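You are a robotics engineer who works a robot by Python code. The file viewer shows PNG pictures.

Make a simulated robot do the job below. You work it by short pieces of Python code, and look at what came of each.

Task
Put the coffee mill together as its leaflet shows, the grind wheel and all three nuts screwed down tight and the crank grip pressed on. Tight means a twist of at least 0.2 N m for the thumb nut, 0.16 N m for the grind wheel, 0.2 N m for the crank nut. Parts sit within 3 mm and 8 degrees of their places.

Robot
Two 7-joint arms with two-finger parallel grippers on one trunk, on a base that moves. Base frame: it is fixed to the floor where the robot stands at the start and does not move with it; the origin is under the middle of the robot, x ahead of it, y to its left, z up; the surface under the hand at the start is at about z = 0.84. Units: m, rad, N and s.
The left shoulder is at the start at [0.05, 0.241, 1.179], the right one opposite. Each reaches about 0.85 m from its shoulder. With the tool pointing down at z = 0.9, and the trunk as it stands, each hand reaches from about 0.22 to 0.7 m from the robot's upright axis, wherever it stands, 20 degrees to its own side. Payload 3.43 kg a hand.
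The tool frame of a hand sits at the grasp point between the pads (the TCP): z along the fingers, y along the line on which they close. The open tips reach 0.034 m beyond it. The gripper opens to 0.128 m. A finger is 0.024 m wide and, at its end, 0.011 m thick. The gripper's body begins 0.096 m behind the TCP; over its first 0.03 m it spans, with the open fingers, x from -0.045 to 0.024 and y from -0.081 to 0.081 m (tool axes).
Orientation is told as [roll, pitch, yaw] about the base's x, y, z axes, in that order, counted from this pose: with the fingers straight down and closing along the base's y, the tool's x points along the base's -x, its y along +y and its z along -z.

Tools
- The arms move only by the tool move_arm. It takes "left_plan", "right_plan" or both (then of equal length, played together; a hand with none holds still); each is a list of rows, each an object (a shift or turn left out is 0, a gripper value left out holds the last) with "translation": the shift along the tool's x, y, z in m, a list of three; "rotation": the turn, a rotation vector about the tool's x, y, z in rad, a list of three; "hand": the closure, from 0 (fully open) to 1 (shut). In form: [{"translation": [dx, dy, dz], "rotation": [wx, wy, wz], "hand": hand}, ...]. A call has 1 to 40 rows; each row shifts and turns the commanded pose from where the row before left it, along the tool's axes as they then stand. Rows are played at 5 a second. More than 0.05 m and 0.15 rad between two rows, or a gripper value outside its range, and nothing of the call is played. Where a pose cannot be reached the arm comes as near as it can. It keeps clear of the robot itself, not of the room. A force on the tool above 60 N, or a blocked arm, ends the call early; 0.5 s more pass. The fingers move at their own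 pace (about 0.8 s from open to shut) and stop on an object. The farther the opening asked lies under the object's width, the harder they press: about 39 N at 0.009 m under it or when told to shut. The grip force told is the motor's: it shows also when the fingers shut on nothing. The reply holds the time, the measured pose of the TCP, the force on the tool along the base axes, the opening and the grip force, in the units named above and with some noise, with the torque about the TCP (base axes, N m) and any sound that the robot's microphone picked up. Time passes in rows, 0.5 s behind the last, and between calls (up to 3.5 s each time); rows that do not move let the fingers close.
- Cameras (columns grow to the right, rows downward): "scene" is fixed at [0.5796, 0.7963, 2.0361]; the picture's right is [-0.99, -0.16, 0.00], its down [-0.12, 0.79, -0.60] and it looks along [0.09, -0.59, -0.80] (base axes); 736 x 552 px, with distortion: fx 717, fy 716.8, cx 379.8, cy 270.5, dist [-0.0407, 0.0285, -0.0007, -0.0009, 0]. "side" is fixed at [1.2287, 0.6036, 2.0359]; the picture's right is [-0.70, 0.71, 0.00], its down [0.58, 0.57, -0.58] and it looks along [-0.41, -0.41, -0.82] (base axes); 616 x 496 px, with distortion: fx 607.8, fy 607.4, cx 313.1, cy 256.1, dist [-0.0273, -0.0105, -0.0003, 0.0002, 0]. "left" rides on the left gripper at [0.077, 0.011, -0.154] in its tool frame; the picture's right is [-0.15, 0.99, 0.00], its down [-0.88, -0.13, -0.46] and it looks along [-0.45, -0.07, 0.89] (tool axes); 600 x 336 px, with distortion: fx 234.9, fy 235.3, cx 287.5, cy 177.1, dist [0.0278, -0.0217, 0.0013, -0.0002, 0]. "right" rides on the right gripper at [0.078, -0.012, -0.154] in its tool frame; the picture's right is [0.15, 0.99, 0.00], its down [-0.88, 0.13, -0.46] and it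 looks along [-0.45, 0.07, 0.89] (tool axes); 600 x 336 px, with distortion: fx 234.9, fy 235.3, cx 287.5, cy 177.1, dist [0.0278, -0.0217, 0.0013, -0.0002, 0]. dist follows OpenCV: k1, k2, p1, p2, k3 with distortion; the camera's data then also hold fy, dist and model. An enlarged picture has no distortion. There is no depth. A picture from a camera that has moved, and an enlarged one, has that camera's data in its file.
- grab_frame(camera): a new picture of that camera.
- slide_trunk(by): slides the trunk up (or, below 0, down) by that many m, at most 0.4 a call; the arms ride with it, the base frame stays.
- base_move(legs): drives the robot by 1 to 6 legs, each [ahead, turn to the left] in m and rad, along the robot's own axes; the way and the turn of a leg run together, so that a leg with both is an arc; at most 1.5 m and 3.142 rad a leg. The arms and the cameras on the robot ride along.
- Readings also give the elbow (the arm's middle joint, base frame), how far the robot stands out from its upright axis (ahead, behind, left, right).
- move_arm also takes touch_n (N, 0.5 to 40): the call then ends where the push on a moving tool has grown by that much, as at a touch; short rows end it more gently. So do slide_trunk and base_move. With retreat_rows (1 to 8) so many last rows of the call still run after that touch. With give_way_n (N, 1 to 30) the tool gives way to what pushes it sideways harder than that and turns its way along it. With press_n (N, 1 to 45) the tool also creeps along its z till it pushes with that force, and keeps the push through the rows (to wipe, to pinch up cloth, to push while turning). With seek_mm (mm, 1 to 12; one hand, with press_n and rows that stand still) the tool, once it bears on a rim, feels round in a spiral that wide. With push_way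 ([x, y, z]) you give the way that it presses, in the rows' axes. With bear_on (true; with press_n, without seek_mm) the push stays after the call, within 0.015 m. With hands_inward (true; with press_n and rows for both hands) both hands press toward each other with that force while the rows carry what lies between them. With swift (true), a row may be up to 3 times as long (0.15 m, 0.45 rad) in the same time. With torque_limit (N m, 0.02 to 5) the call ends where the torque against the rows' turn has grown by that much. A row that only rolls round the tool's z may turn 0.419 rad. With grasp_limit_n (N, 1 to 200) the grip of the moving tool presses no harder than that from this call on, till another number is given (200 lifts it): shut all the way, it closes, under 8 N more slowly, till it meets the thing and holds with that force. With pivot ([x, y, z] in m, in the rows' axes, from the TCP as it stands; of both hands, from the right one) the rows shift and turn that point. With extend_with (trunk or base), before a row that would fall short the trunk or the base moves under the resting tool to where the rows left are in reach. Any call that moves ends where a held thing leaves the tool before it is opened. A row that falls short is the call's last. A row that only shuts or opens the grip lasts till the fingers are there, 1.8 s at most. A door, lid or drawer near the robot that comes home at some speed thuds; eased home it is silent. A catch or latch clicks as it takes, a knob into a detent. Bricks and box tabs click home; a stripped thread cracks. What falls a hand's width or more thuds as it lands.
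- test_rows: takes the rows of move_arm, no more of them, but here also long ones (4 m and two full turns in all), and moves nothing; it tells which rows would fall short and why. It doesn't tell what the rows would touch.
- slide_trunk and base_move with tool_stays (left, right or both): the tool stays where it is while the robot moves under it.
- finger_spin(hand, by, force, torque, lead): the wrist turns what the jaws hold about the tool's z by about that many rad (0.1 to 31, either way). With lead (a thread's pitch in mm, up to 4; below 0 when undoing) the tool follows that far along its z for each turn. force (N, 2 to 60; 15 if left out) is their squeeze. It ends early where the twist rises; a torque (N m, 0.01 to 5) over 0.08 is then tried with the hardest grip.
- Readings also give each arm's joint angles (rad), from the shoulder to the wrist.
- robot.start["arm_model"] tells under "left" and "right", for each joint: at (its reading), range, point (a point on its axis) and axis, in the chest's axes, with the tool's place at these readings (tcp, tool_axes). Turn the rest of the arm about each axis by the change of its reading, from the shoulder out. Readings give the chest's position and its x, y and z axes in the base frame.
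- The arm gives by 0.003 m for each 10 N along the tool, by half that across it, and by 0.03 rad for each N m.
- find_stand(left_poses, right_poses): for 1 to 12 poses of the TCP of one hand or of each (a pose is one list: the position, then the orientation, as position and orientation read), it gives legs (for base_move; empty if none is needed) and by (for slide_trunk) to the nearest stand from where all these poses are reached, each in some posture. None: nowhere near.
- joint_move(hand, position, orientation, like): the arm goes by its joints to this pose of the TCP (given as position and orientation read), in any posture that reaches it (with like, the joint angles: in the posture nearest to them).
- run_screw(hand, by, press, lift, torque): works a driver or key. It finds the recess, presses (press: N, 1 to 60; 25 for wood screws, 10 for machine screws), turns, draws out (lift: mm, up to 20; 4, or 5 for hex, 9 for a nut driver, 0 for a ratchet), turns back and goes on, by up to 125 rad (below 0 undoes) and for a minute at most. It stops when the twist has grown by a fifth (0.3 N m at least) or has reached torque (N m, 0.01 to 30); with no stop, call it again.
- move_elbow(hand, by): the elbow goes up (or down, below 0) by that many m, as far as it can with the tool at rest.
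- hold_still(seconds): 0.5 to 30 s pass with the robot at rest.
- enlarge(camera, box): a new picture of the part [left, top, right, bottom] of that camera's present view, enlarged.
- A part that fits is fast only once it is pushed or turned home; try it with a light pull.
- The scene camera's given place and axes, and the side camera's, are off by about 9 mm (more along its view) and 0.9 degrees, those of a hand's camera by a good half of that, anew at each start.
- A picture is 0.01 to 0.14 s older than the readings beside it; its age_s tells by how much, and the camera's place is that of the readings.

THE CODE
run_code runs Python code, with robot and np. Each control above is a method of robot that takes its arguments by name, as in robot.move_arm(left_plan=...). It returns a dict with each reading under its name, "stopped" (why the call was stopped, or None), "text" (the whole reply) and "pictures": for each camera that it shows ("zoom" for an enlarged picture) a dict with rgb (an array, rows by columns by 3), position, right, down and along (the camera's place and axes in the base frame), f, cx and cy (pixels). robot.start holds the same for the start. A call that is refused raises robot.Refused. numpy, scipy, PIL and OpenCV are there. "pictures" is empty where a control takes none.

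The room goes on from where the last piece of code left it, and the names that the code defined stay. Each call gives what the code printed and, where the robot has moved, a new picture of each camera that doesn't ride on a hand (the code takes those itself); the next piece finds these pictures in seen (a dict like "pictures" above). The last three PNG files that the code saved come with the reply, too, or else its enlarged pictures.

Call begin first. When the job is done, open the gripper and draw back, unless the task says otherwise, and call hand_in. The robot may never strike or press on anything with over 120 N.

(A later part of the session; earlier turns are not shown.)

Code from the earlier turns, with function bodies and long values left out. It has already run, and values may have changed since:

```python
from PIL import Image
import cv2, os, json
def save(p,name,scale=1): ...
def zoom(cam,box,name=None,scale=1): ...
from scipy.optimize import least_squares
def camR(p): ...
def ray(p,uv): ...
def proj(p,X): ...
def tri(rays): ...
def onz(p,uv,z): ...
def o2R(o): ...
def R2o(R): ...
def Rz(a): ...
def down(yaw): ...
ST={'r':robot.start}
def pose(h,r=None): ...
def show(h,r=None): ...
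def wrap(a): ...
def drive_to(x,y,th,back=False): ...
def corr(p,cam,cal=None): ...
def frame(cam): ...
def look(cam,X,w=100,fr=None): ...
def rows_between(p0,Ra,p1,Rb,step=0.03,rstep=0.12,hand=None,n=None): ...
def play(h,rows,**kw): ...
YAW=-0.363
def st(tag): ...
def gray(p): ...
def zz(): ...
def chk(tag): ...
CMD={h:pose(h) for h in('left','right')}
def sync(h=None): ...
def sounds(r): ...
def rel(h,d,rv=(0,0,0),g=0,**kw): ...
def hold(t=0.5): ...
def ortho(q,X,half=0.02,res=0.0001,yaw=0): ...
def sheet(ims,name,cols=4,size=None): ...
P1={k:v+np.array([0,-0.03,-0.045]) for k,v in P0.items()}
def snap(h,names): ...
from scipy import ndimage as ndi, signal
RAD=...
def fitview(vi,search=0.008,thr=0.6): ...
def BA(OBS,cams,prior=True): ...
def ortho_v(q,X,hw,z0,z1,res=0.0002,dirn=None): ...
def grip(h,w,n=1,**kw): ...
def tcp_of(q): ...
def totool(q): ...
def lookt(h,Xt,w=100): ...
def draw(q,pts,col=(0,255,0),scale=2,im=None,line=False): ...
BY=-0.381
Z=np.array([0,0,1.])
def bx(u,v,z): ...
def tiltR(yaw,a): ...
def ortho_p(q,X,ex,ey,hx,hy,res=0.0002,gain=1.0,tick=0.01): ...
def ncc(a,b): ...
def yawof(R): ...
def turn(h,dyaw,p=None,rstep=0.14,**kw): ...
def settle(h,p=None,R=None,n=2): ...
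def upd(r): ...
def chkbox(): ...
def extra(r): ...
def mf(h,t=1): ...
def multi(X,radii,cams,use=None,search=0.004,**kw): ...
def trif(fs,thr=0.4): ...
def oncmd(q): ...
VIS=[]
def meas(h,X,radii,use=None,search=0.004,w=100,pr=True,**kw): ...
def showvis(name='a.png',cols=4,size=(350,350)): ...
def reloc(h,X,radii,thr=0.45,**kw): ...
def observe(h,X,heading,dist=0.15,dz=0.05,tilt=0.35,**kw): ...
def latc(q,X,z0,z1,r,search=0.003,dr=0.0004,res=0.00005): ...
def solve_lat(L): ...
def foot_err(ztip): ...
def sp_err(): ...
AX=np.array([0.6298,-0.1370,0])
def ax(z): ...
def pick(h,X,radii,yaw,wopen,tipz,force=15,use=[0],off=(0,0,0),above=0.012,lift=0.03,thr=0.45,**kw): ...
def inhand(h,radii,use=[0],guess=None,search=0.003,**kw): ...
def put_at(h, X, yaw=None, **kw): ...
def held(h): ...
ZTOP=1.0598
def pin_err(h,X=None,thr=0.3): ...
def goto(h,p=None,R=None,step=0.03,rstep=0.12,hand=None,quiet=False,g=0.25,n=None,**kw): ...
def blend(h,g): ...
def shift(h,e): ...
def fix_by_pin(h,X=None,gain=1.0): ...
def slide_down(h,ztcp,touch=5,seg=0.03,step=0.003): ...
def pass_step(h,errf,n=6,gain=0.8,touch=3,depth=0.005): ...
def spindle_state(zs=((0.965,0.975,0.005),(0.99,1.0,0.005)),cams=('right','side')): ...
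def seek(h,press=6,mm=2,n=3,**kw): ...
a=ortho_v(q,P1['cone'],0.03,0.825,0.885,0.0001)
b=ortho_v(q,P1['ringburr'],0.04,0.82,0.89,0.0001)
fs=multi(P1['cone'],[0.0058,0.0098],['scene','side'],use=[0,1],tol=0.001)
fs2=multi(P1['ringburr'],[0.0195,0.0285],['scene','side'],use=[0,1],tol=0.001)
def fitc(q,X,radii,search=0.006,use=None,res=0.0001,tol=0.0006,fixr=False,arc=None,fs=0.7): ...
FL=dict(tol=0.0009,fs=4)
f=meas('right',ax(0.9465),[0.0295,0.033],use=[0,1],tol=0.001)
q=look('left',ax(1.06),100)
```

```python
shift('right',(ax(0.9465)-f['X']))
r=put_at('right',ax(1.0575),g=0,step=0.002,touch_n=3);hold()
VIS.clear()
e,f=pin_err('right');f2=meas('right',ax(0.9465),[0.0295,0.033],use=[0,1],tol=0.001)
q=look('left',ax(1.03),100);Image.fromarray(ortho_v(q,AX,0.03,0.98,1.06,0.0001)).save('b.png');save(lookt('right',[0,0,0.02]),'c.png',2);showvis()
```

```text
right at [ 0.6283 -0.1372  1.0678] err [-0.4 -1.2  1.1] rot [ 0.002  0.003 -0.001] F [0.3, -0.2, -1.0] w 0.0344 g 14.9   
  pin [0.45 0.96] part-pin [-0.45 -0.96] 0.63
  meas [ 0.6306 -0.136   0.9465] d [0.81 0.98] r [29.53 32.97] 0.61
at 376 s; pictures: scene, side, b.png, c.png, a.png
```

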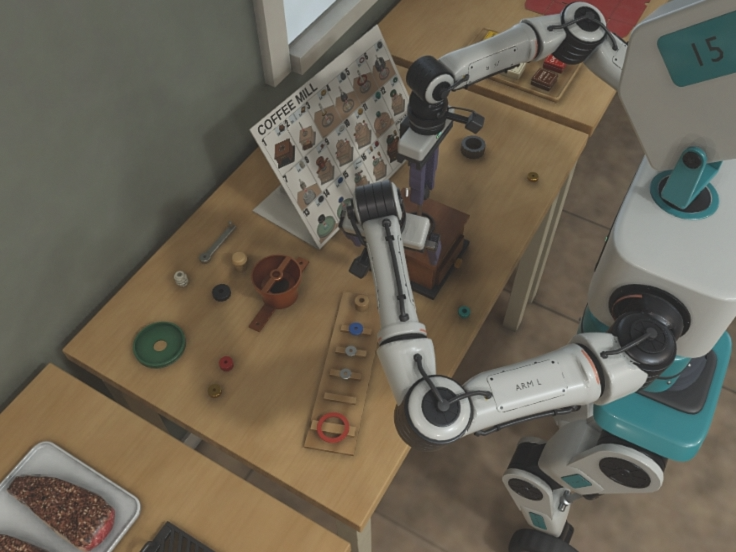

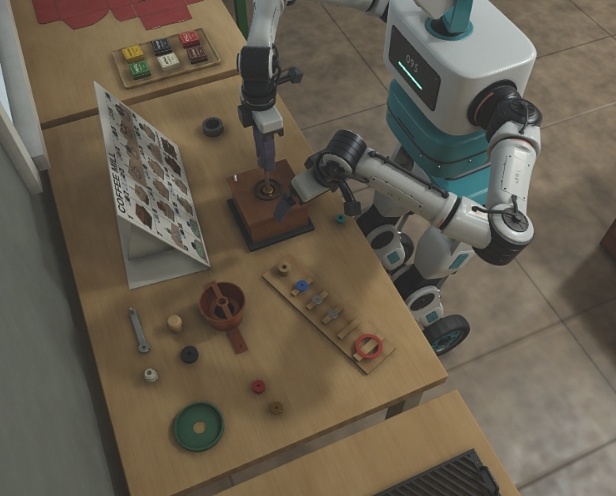

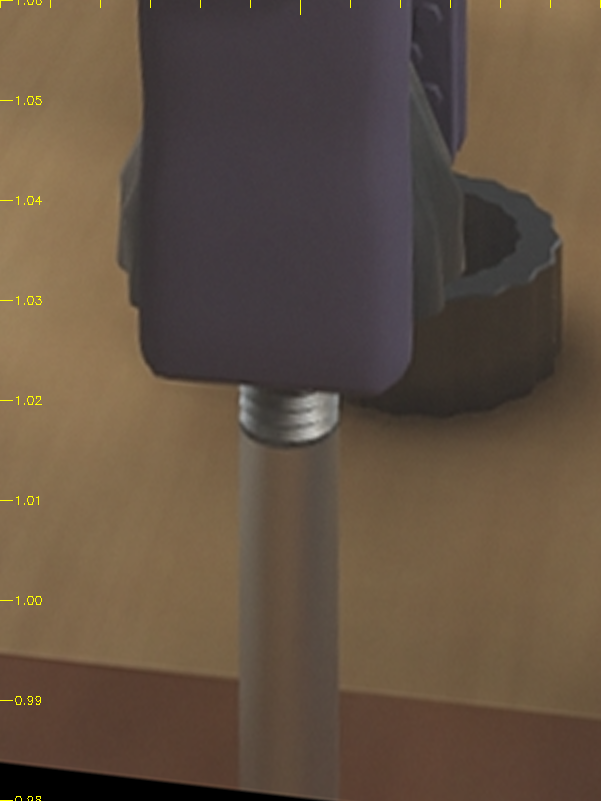

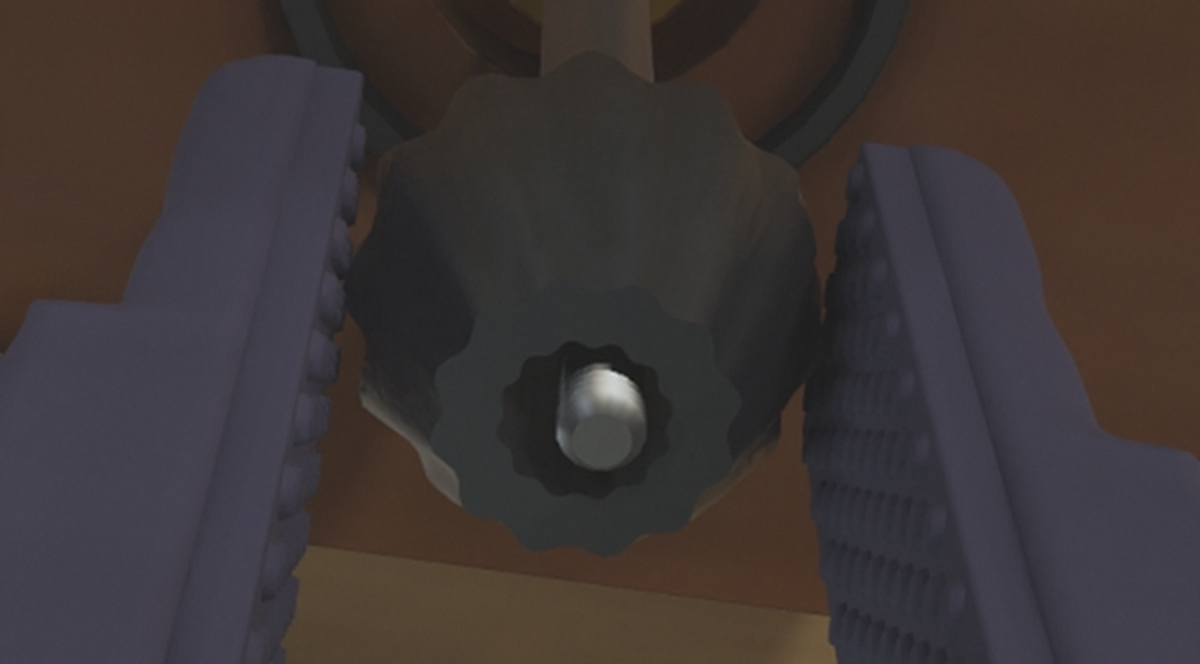

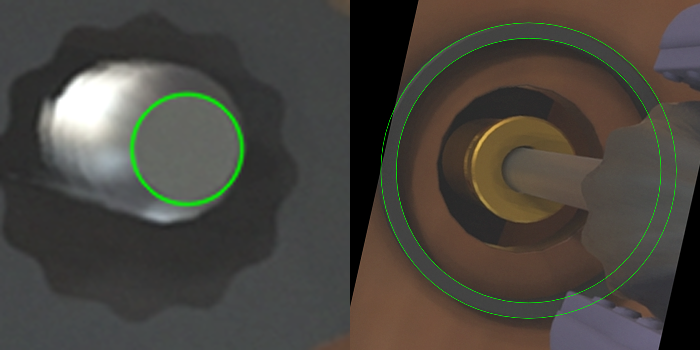

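```python
shift('right',0.8*(ax(ZTOP)-f['X']))
r=put_at('right',ax(1.0555),g=0,step=0.001,touch_n=3);hold();pin_err('right')
r=rel('right',[0,0,-0.022],step=0.001,touch_n=3);hold();print('bottom at',held('right')[2]-0.024);pin_err('right')
if r['stopped']:
    r=seek('right',5,1.5);mf('right');print('bottom at',held('right')[2]-0.024)
VIS.clear();save(lookt('right',[0,0,0.02]),'c.png',2)
```

```text
right at [ 0.6273 -0.1362  1.0646] err [-1.4 -0.2 -0.1] rot [-0.001 -0.001  0.001] F [0.6, 0.9, -1.8] w 0.0344 g 15.0   
  pin [ 0.86 -0.25] part-pin [-0.86  0.25] 0.59
right at [ 0.6264 -0.1374  1.0516] err [-2.3 -1.4  8.9] rot [-0.001  0.001  0.001] F [-0.4, 0.4, 0.0] w 0.0344 g 15.2 STOP stopped in row 17 (right hand): the force on the tool changed by as much as 
bottom at 1.018395781284228
  pin [ 0.7  -0.64] part-pin [-0.7   0.64] 0.66
seek [ -0.9  -0.1 -71.8] None ['the right tool went since the first touch: [0.0002, -0.0002, -0.0717]'] F [-1.5, -1.0, 5.6]
right mean F [-0.7, -0.52, 5.38] T [-0.05, 0.04, 0.02] []
bottom at 0.9465957812842278
at 391 s; pictures: scene, side, c.png
```

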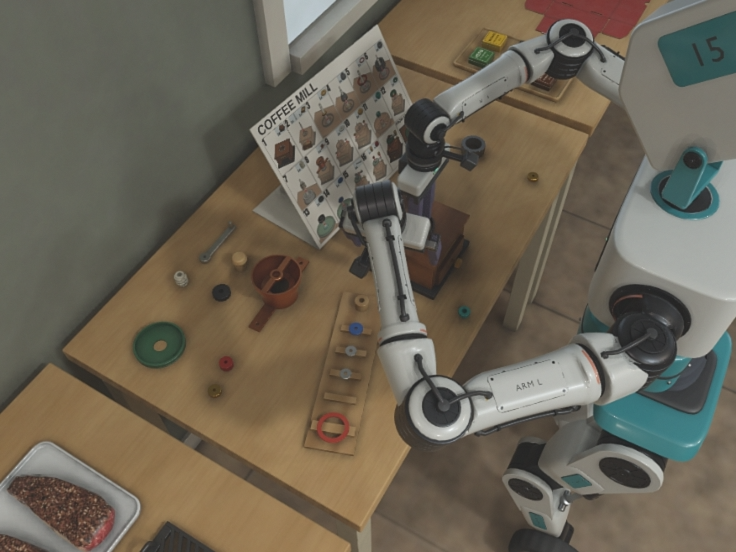

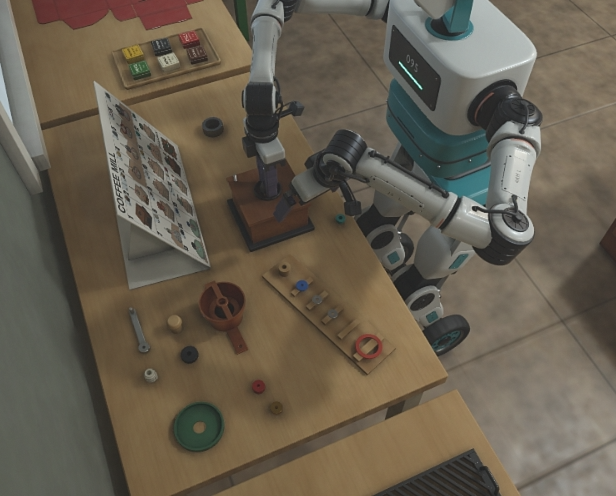

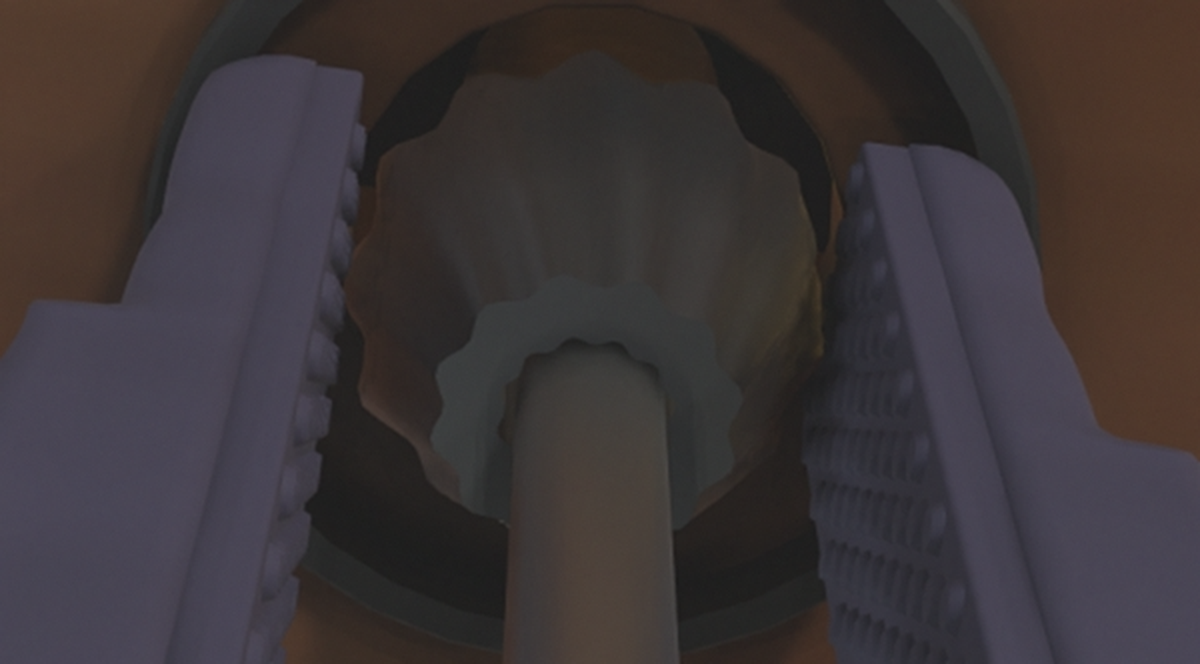

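```python
rel('right',[0,0,0.0012]);grip('right',0.040);hold(0.5)
rel('right',[0,0,0.03],step=0.005);grip('right',0.06)
goto('right',[*CMD['right'][0][:2],1.13],step=0.02,g=0.3)
sheet([ortho_v(look(c,bx(0,0,0.96),100),AX,0.04,0.91,0.99,0.00015) for c in('left','side')],'b.png',2)
goto('right',[0.50,-0.25,1.12],quiet=True)
goto('left',[0.70,0.20,1.05],down(-0.032),quiet=True)
goto('left',[*P1['redring'][:2],0.95],down(-0.032),quiet=True)
VIS.clear()
RAD['redring']=[0.021,0.029]
pick('left',P1['redring'],RAD['redring'],-0.032,0.066,0.8545,force=12,w=130)
save(lookt('left',[0,0,0.025],140),'c.png',2);showvis()
```

```text
right at [ 0.6279 -0.1361  0.9798] err [ 0.1  0.  -1.2] rot [-0.001 -0.001  0.001] F [-0.1, 0.3, 3.9] w 0.0344 g 15.6   
right at [ 0.6264 -0.1376  1.0069] err [-1.4 -1.5 -4.1] rot [-0.001 -0.001  0.001] F [0.3, 0.0, 0.3] w 0.0405 g 0.0   
right at [ 0.6291 -0.1361  1.1253] err [ 1.3  0.  -4.7] rot [-0.001 -0.001  0.001] F [-0.3, -0.4, -0.2] w 0.0602 g 0.1   
right at [ 0.4998 -0.2529  1.1155] err [-0.2 -2.9 -4.5] rot [0.    0.    0.002] F [0.2, -0.1, 0.0] w 0.0602 g 0.1   
left at [0.7312 0.2836 0.9044] err [-0.3  0.7 -0.3] rot [-0.    -0.001  0.001] F [-0.2, 0.1, 0.2] w 0.0671 g 0.0   
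  meas [0.732  0.283  0.8607] d [0.51 0.11] r [20.94] 0.9
left at [0.7324 0.2825 0.8868] err [ 0.9 -0.4  0.3] rot [-0.    -0.001  0.001] F [0.1, 0.2, 0.5] w 0.066 g 0.1   
  meas [0.731  0.2832 0.8607] d [-0.49  0.29] r [20.95] 0.88
gripped 0.0575 10.3 [0.12, -0.03, -0.18]
left at [0.733  0.2815 0.9155] err [ 1.5 -1.4 -1. ] rot [-0.    -0.001  0.001] F [-1.0, 0.9, -0.2] w 0.0575 g 10.3   
  in hand [ 0.54  0.15 25.8 ] r [20.99] 0.89
at 418 s; pictures: scene, side, b.png, c.png, a.png
```

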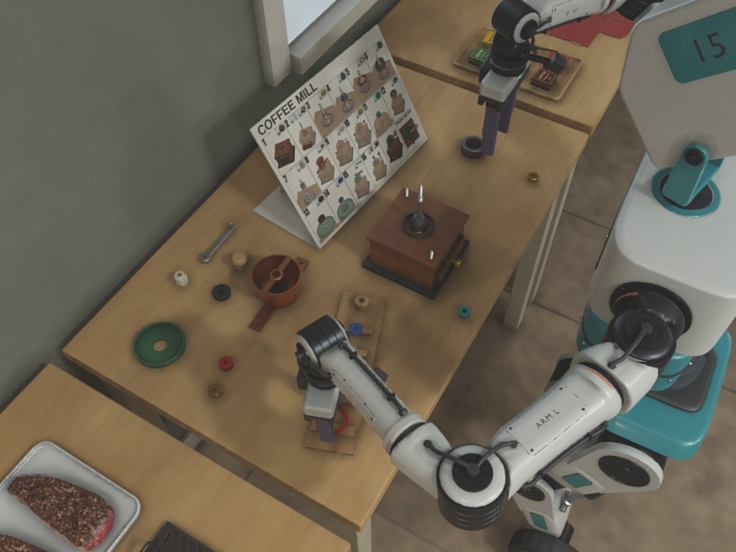

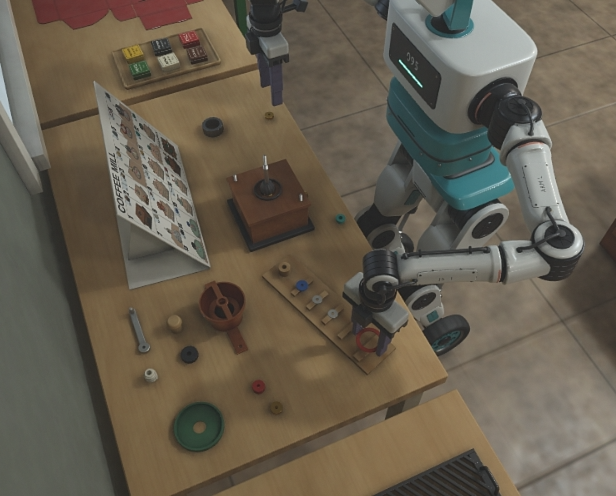

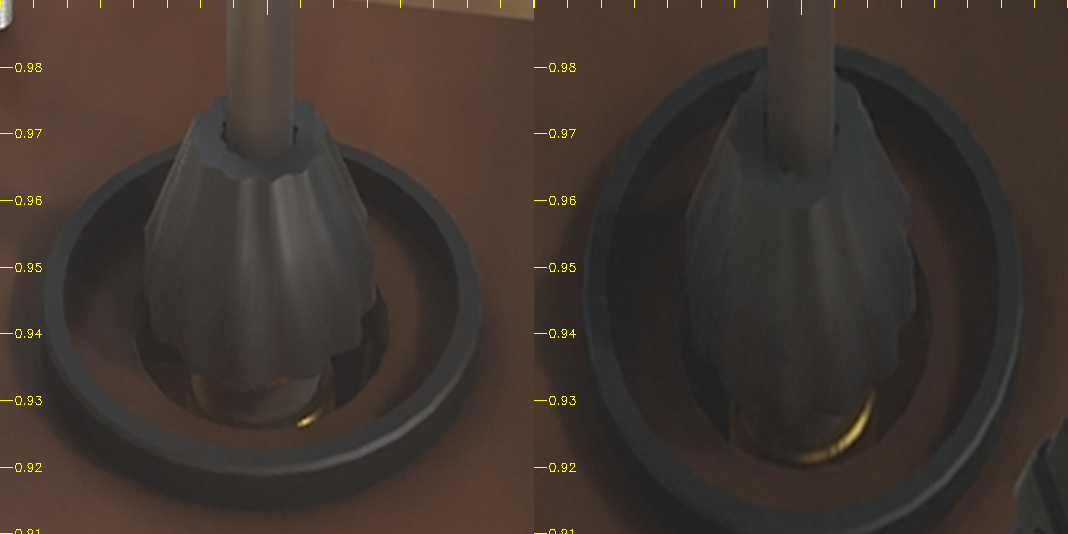

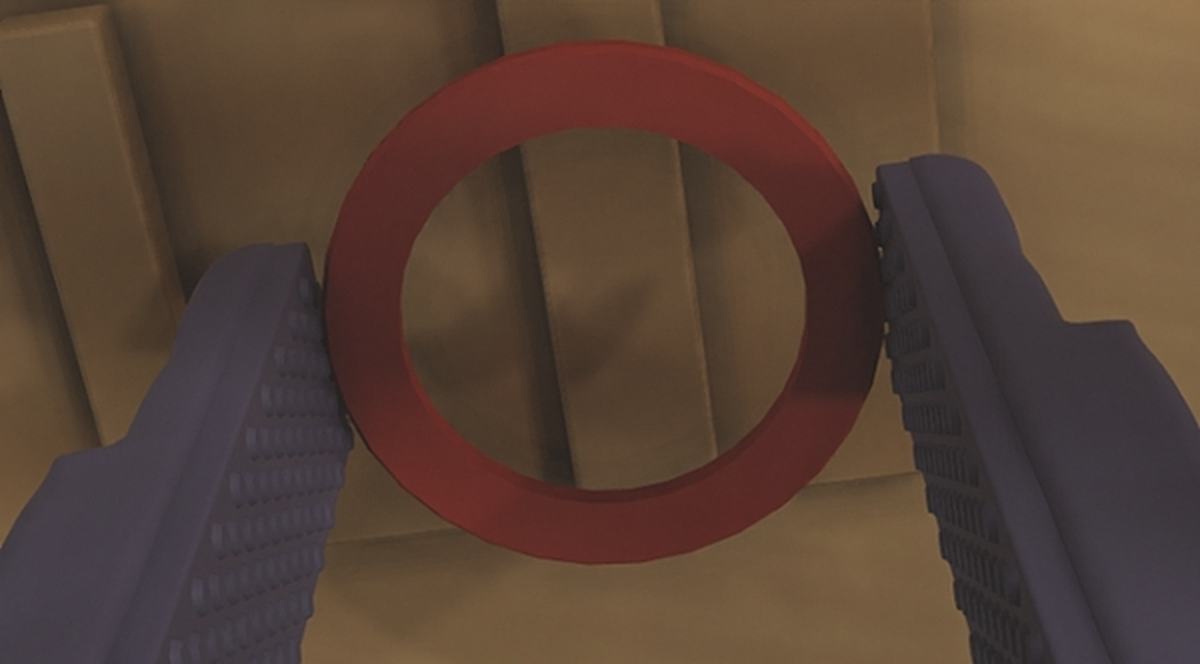

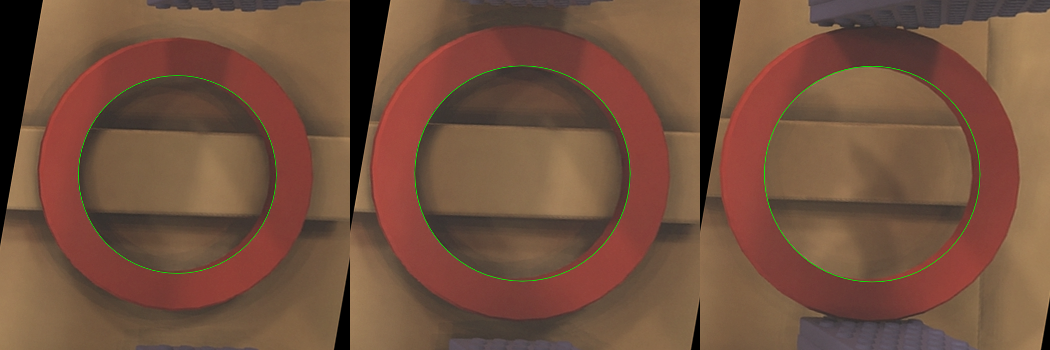

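```python
sync('right');VIS.clear()
rel('left',[0,0,1.13-CMD['left'][0][2]],quiet=True,g=0.3)
put_at('left',ax(1.10),YAW,g=0.3,quiet=True);put_at('left',ax(1.00),g=0.3,step=0.004,touch_n=3)
SEAT=ax(0.9465)
def seat_err(h,rad,w=140,**kw):
    inhand(h,rad,w=w,**kw);f=meas(h,SEAT,[0.033],tol=0.0008,w=w,search=0.003);e=(held(h)-f['X'])*[1,1,0];print('  part-seat',np.round(e*1000,2));return e,f
e,f=seat_err('left',RAD['redring']);shift('left',0.8*(SEAT-f['X']))
r=put_at('left',ax(0.9555),g=0,step=0.002,touch_n=3);hold()
e,f=seat_err('left',RAD['redring'])
observe('right',ax(0.96),BY+0.95,0.16,0.07,0.45,g=0.5)
q=look('right',ax(0.95),100);Image.fromarray(ortho_v(q,AX,0.045,0.91,0.99,0.0001)).save('b.png')
save(lookt('left',[0,0,0.025],140),'c.png',2);showvis()
```

```text
left at [ 0.6324 -0.1371  1.0263] err [2.2 0.2 0.5] rot [ 0.001 -0.004  0.001] F [-0.5, 0.3, -0.4] w 0.0575 g 9.9   
  in hand [ 0.48  0.15 25.8 ] r [20.96] 0.91
  meas [ 0.629  -0.1377  0.9465] d [-0.78 -0.72] r [32.91] 0.63
  part-seat [1.52 0.77 0.  ]
left at [ 0.6298 -0.1368  0.9831] err [-0.3  0.5  1.8] rot [ 0.    -0.003  0.   ] F [0.1, -0.7, -0.4] w 0.0575 g 9.7   
  in hand [ 0.51  0.16 25.8 ] r [20.95] 0.92
  meas [ 0.6304 -0.1374  0.9465] d [ 0.63 -0.42] r [32.79] 0.48
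  part-seat [-0.66  0.43  0.  ]
right at [ 0.4947 -0.2206  1.0321] err [-0.3  2.6  2.1] rot [-0.003 -0.001 -0.002] F [0.5, 0.4, -0.3] w 0.1282 g 0.1
at 438 s; pictures: scene, side, b.png, c.png, a.png
```

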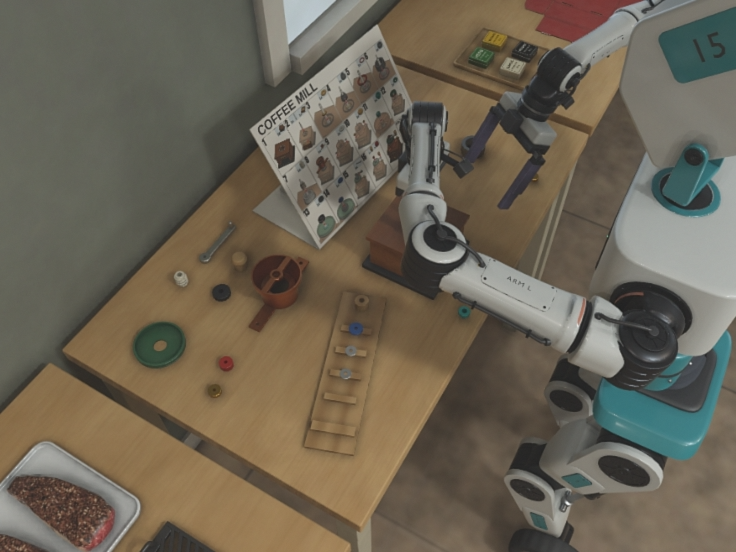

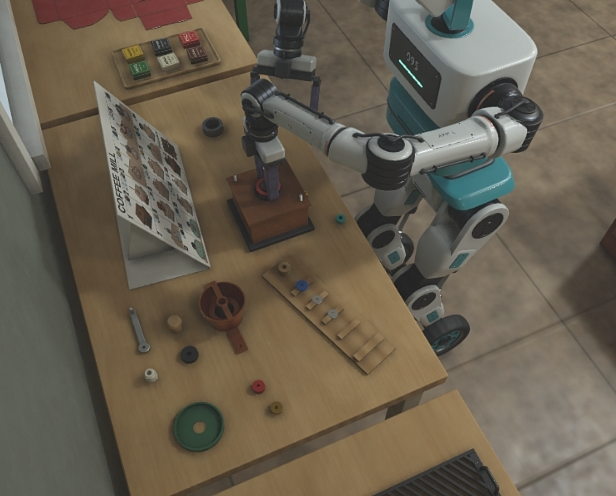

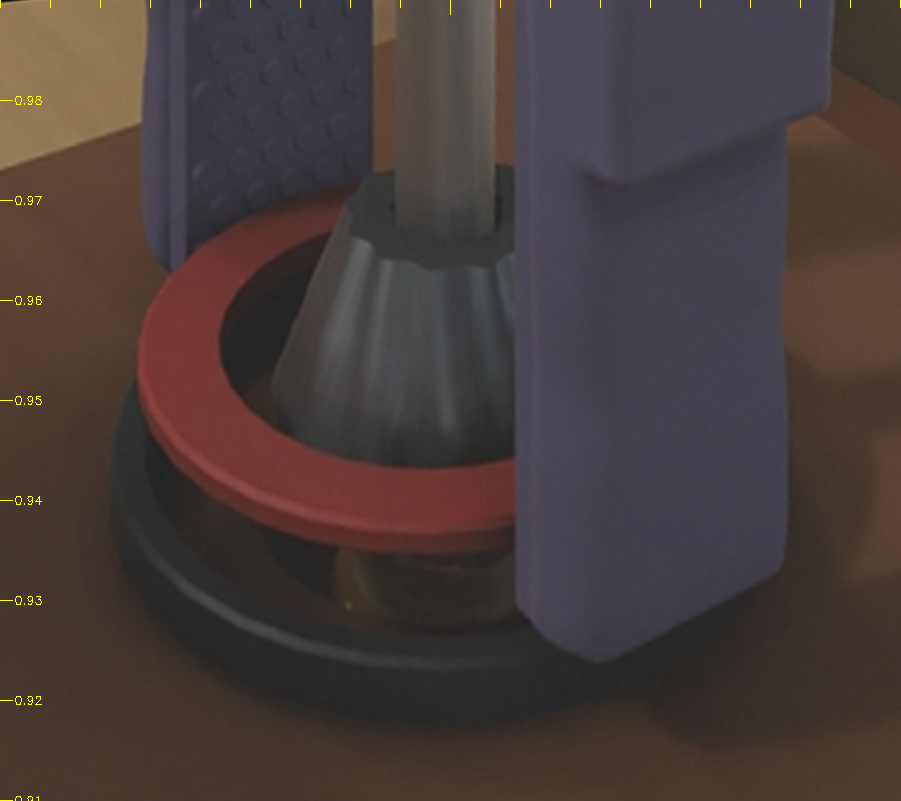

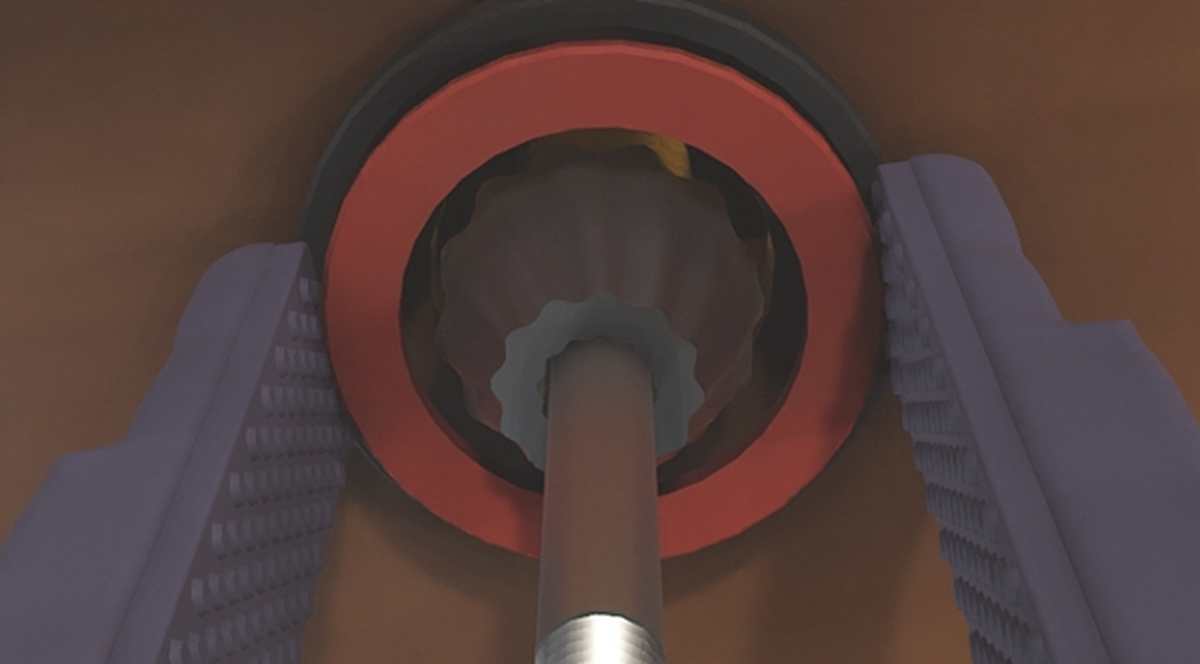

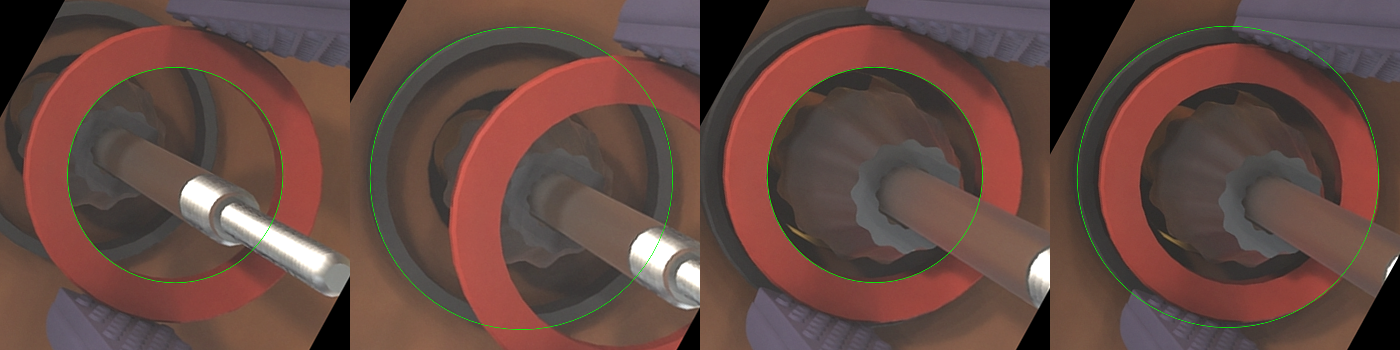

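```python
def tdir(q,X):
    d=np.array(X)-q['position'];d[2]=0;d/=np.linalg.norm(d);return np.array([d[1],-d[0],0])
def ring_err():
    L=[]
    for c in('left','right'):
        q=look(c,ax(0.95),150 if c=='left' else 100);q=oncmd(q) if c=='left' else q
        a=fitc(q,held('left'),[0.021,0.0285],use=[0],search=0.004,fixr=True);b=fitc(q,SEAT,[0.033],search=0.004,tol=0.0005,fixr=True)
        t=tdir(q,SEAT);L.append((t,(a['X']-b['X'])@t));VIS.extend([a['vis'],b['vis']]);print(c,round(a['good'],2),round(b['good'],2),np.round((a['X']-b['X'])*1000,2)[:2])
    return solve_lat(L)
VIS.clear()
e=ring_err()
rel('left',-e-0.0015*Z,step=0.001,touch_n=3);hold()
for i in range(6):
    e=ring_err()
    if np.linalg.norm(e)<0.0003 or np.linalg.norm(e)>0.002: break
    rel('left',-0.6*e,quiet=True);hold()
VIS[:]=VIS[-4:];showvis()
```

```text
left 0.91 0.48 [-0.66  0.49]
right 0.49 0.24 [0.79 2.4 ]
  lat [-0.11 -1.53] -> err xy [-1.4  0.9] resid [-0.  0.]
left at [ 0.6308 -0.1373  0.9813] err [-0.7  0.9  1.5] rot [ 0.    -0.003  0.   ] F [-0.2, 0.6, -0.4] w 0.0575 g 10.0   
left 0.9 0.42 [ 0.33 -0.37]
right 0.51 0.3 [2.42 1.81]
  lat [ 0.17 -0.13] -> err xy [-0.28 -0.03] resid [-0.  0.]
at 440 s; pictures: scene, side, a.png
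```

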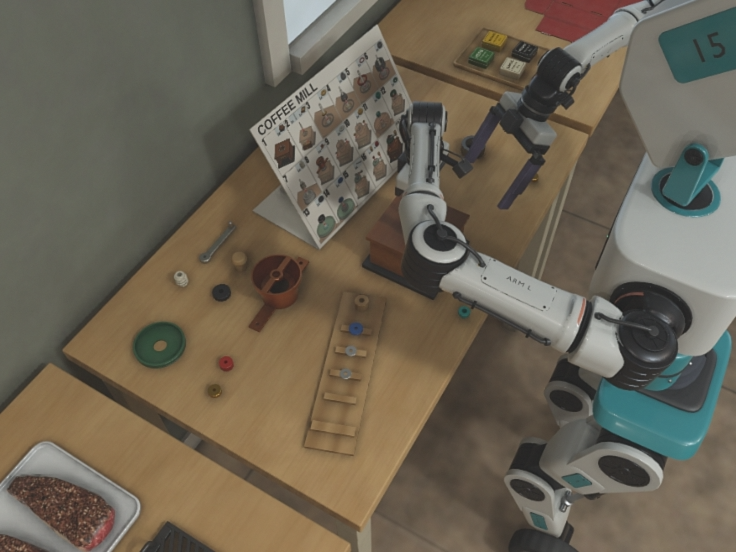

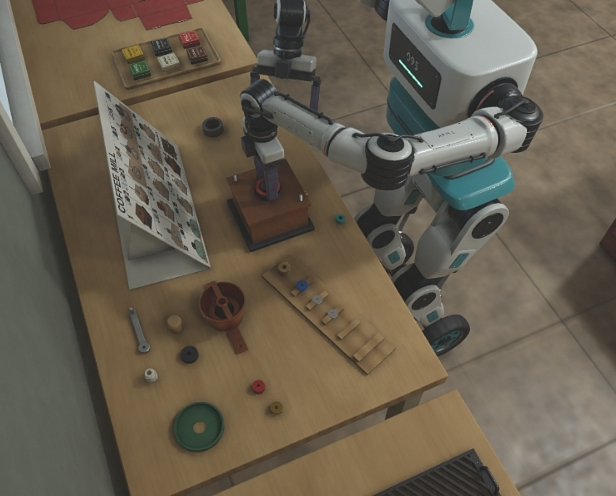

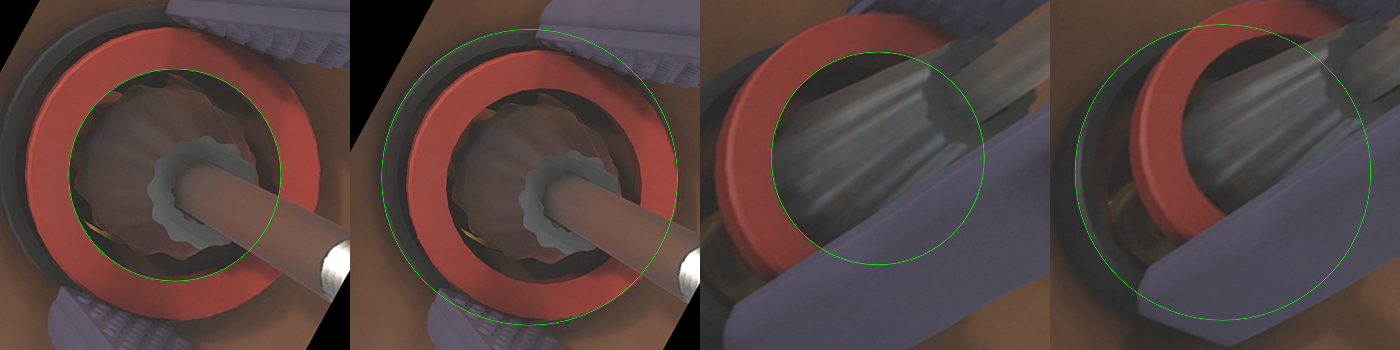

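```python
grip('left',0.066);hold(1);print(extra(ST['r']))
rel('left',[0,0,0.05],step=0.01);hold()
q=look('right',ax(0.95),100);Image.fromarray(ortho_v(q,AX,0.045,0.91,0.99,0.0001)).save('b.png')
save(look('left',ax(0.945),110),'c.png',2)
VIS.clear();meas('left',SEAT,[0.033],w=120);meas('left',ax(0.9445),[0.021],w=120)
```

```text
[]
left at [ 0.631  -0.1379  1.0316] err [-0.5  0.3  1.8] rot [-0.001 -0.002  0.   ] F [0.6, -0.6, -0.6] w 0.0665 g 0.0   
  meas [ 0.6307 -0.1367  0.9465] d [0.93 0.32] r [32.84] 0.78
  meas [ 0.6317 -0.1369  0.9445] d [1.91 0.13] r [20.81] 0.88
at 443 s; pictures: scene, side, b.png, c.png
```

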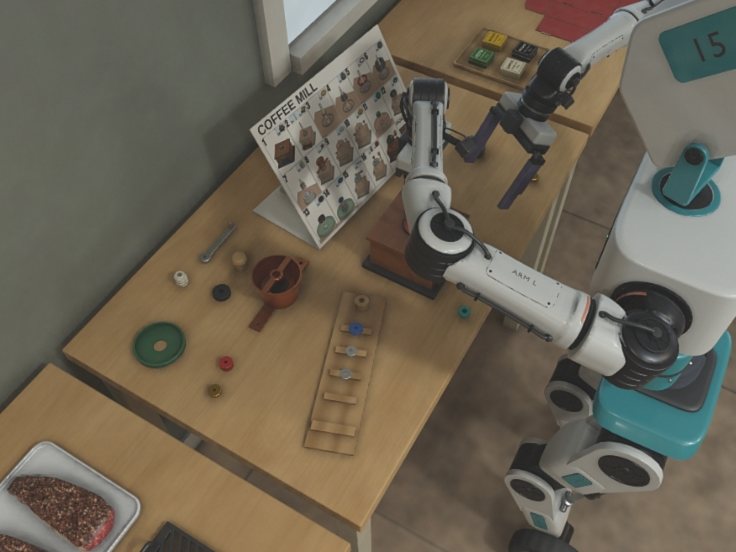

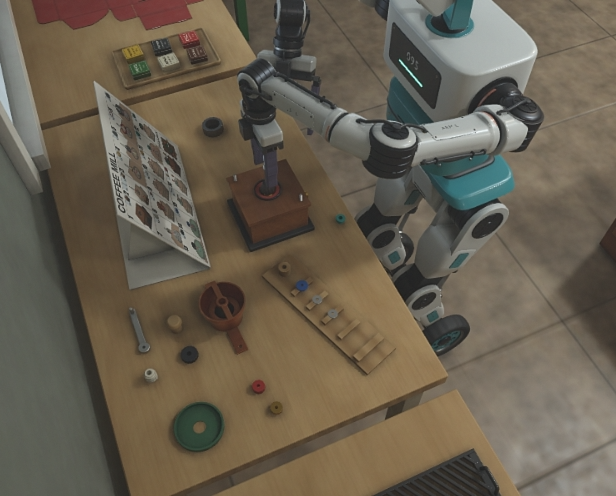

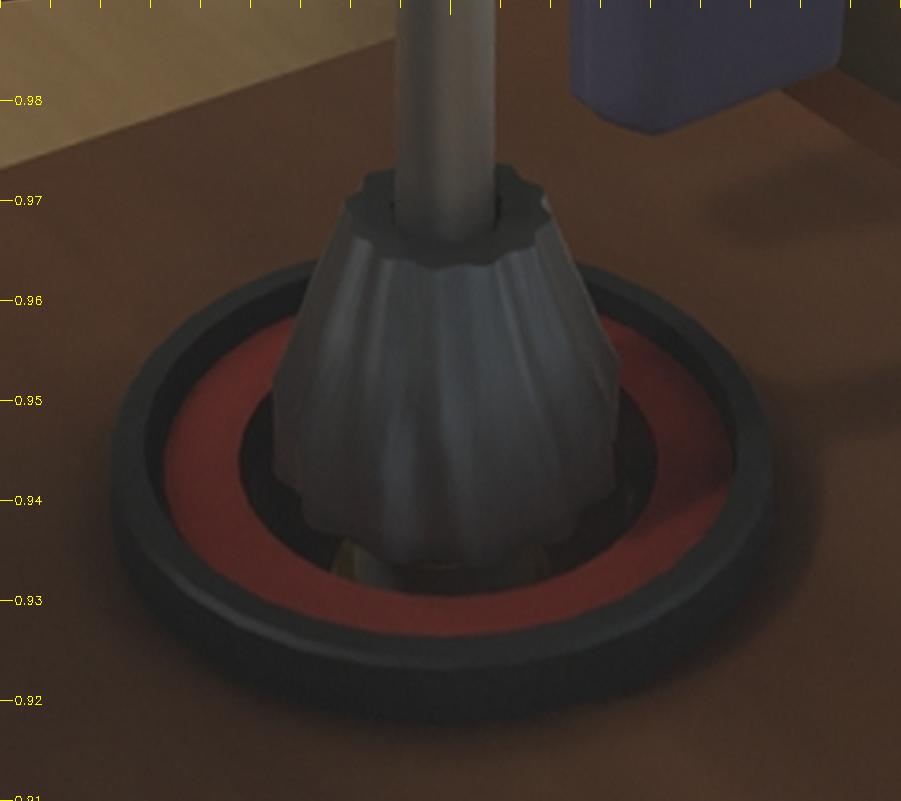

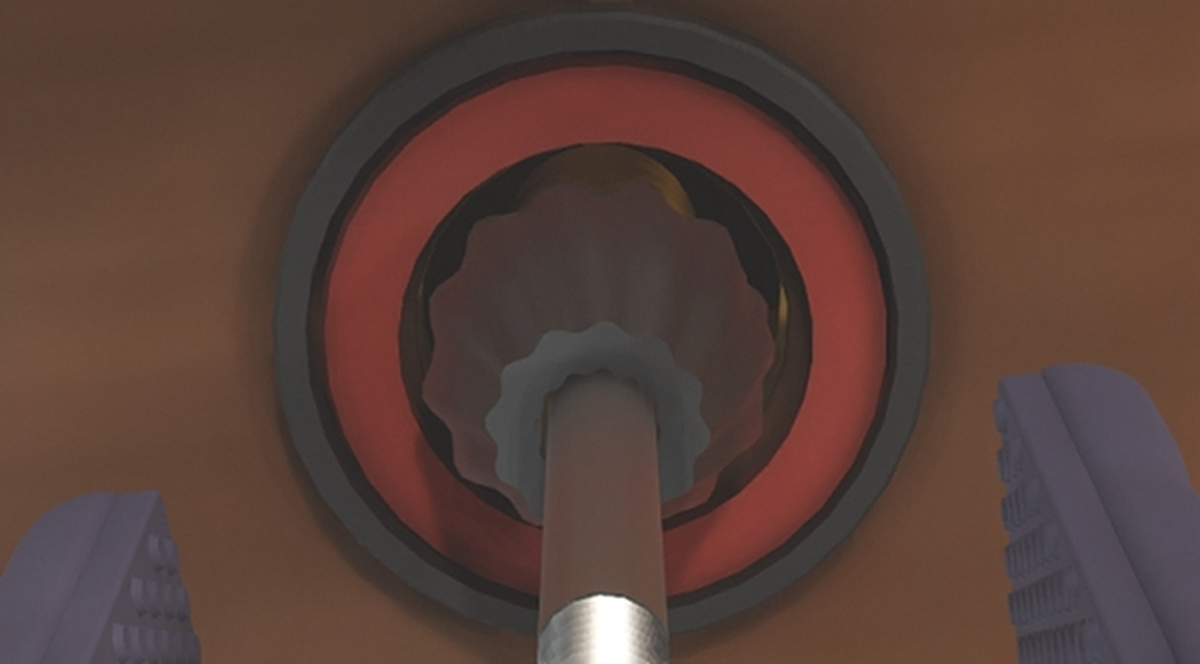

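```python
goto('left',[*CMD['left'][0][:2],1.13],step=0.02,g=0.3,quiet=True)
goto('right',[0.50,-0.36,1.03],down(YAW),quiet=True,g=0.4)
observe('left',ax(0.97),BY-1.35,0.18,0.08,0.40)
goto('right',[*P1['ringburr'][:2],0.96],down(YAW),quiet=True,g=0.4)
VIS.clear()
pick('right',P1['ringburr'],RAD['ringburr'],YAW,0.070,0.850,force=20,w=140,**FL);mf('right')
rel('right',[0,0,1.14-CMD['right'][0][2]],quiet=True,g=0.4)
put_at('right',ax(1.125),YAW,g=0.4,quiet=True);put_at('right',ax(1.02),g=0.3,step=0.004,touch_n=3)
e,f=seat_err('right',RAD['ringburr'],**FL)
save(lookt('right',[0,0,0.04],150),'c.png',2);showvis()
```

```text
left at [0.657  0.0423 1.0515] err [-1.5  1.6  1.5] rot [ 0.001 -0.001  0.004] F [-0.5, 0.6, 0.4] w 0.1273 g 0.0   
right at [ 0.5321 -0.4753  0.911 ] err [0.1 0.  1. ] rot [-0.001  0.003  0.003] F [-0.2, -0.2, 0.2] w 0.0709 g 0.1   
  meas [ 0.5317 -0.4748  0.866 ] d [-0.25  0.54] r [19.84] 0.94
right at [ 0.5311 -0.4747  0.8832] err [-0.9  0.6  1.2] rot [-0.001  0.002  0.002] F [0.4, 0.1, -0.3] w 0.0701 g 0.0   
  meas [ 0.5321 -0.4758  0.866 ] d [ 0.11 -0.5 ] r [19.76] 0.96
gripped 0.0575 19.5 [0.17, 0.19, 0.23]
right at [ 0.5312 -0.4745  0.9136] err [-0.8  0.8  1.6] rot [-0.001  0.002  0.002] F [-0.6, -0.7, -3.1] w 0.0575 g 19.1   
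  in hand [-0.75 -0.52 16.  ] r [19.88] 0.94
right mean F [-0.2, -0.03, -2.23] T [0.01, 0.0, 0.03] []
right at [ 0.6306 -0.1354  1.0375] err [1.3 0.8 1.5] rot [-0.002 -0.003  0.   ] F [0.2, -0.7, -2.6] w 0.0575 g 19.9   
  in hand [-0.8 -0.5 16. ] r [19.95] 0.91
  meas [ 0.6295 -0.1374  0.9465] d [-0.32 -0.41] r [33.04] 0.58
  part-seat [0.78 0.66 0.  ]
at 480 s; pictures: scene, side, c.png, a.png
```

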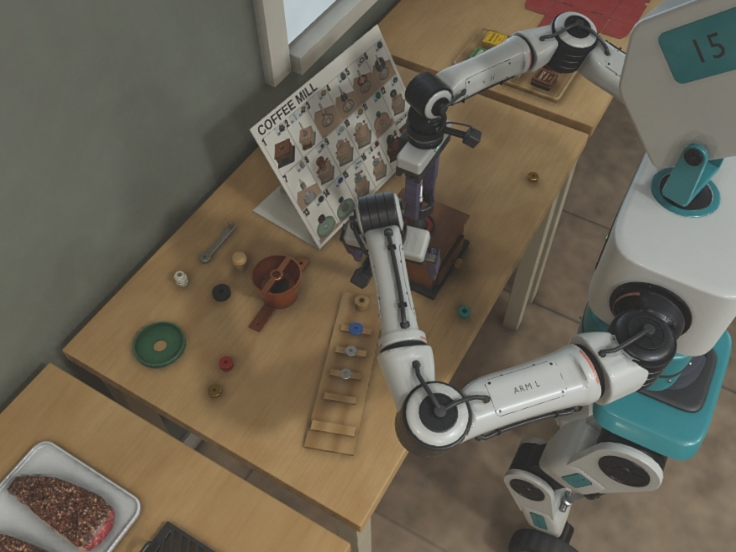

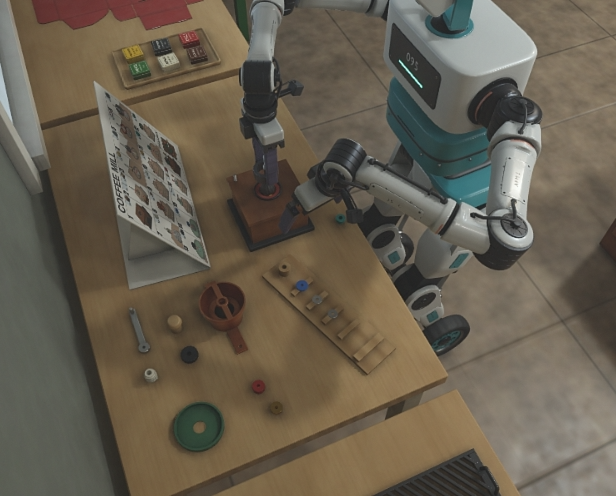

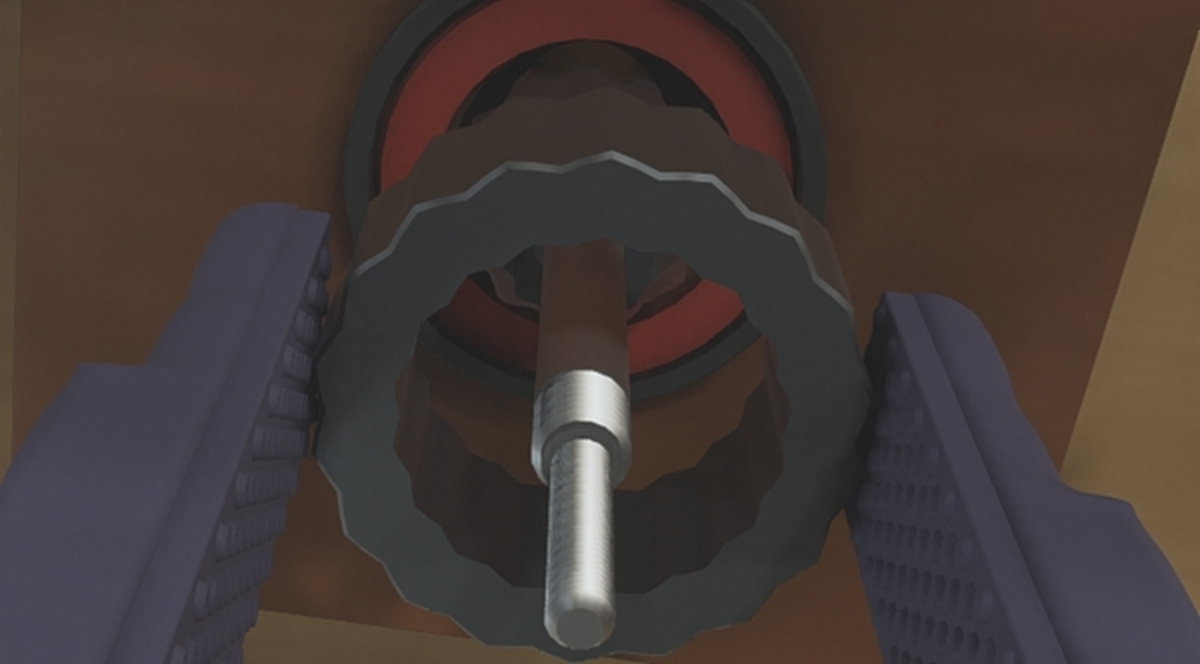

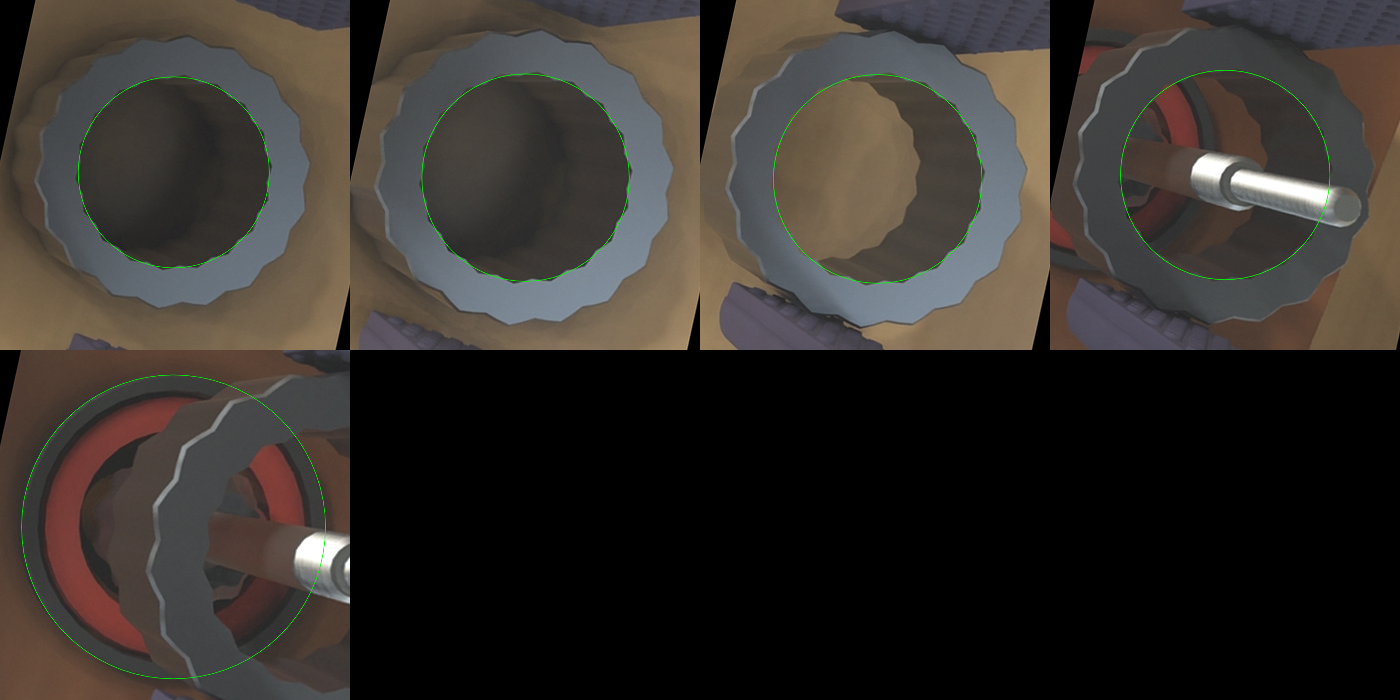

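```python
shift('right',0.7*(SEAT-f['X']))
r=put_at('right',ax(0.9730),g=0,step=0.002,touch_n=3);hold()
def burr_err():
    L=[]
    for c in('right','left'):
        q=look(c,ax(0.955),160 if c=='right' else 100);q=oncmd(q) if c=='right' else q
        a=fitc(q,held('right'),RAD['ringburr'],use=[0,1],search=0.004,**FL);b=fitc(q,SEAT,[0.033],search=0.004,tol=0.0005,fixr=True)
        t=tdir(q,SEAT);L.append((t,(a['X']-b['X'])@t));VIS.extend([a['vis'],b['vis']]);print(c,round(a['good'],2),round(b['good'],2),np.round((a['X']-b['X'])*1000,2)[:2])
    return solve_lat(L)
VIS.clear();e=burr_err();showvis()
q=look('left',ax(0.955),100);Image.fromarray(ortho_v(q,AX,0.045,0.91,0.99,0.0001)).save('b.png')
```

```text
right at [ 0.6291 -0.1351  0.9886] err [-0.1  1.1 -0.4] rot [-0.001 -0.002  0.   ] F [0.1, -1.6, -1.9] w 0.0575 g 20.6   
right 0.76 0.48 [0.25 0.81]
left 0.47 0.5 [1.5  3.41]
  lat [-0.84 -0.83] -> err xy [0.97 0.65] resid [0. 0.]
at 486 s; pictures: scene, side, a.png, b.png
```

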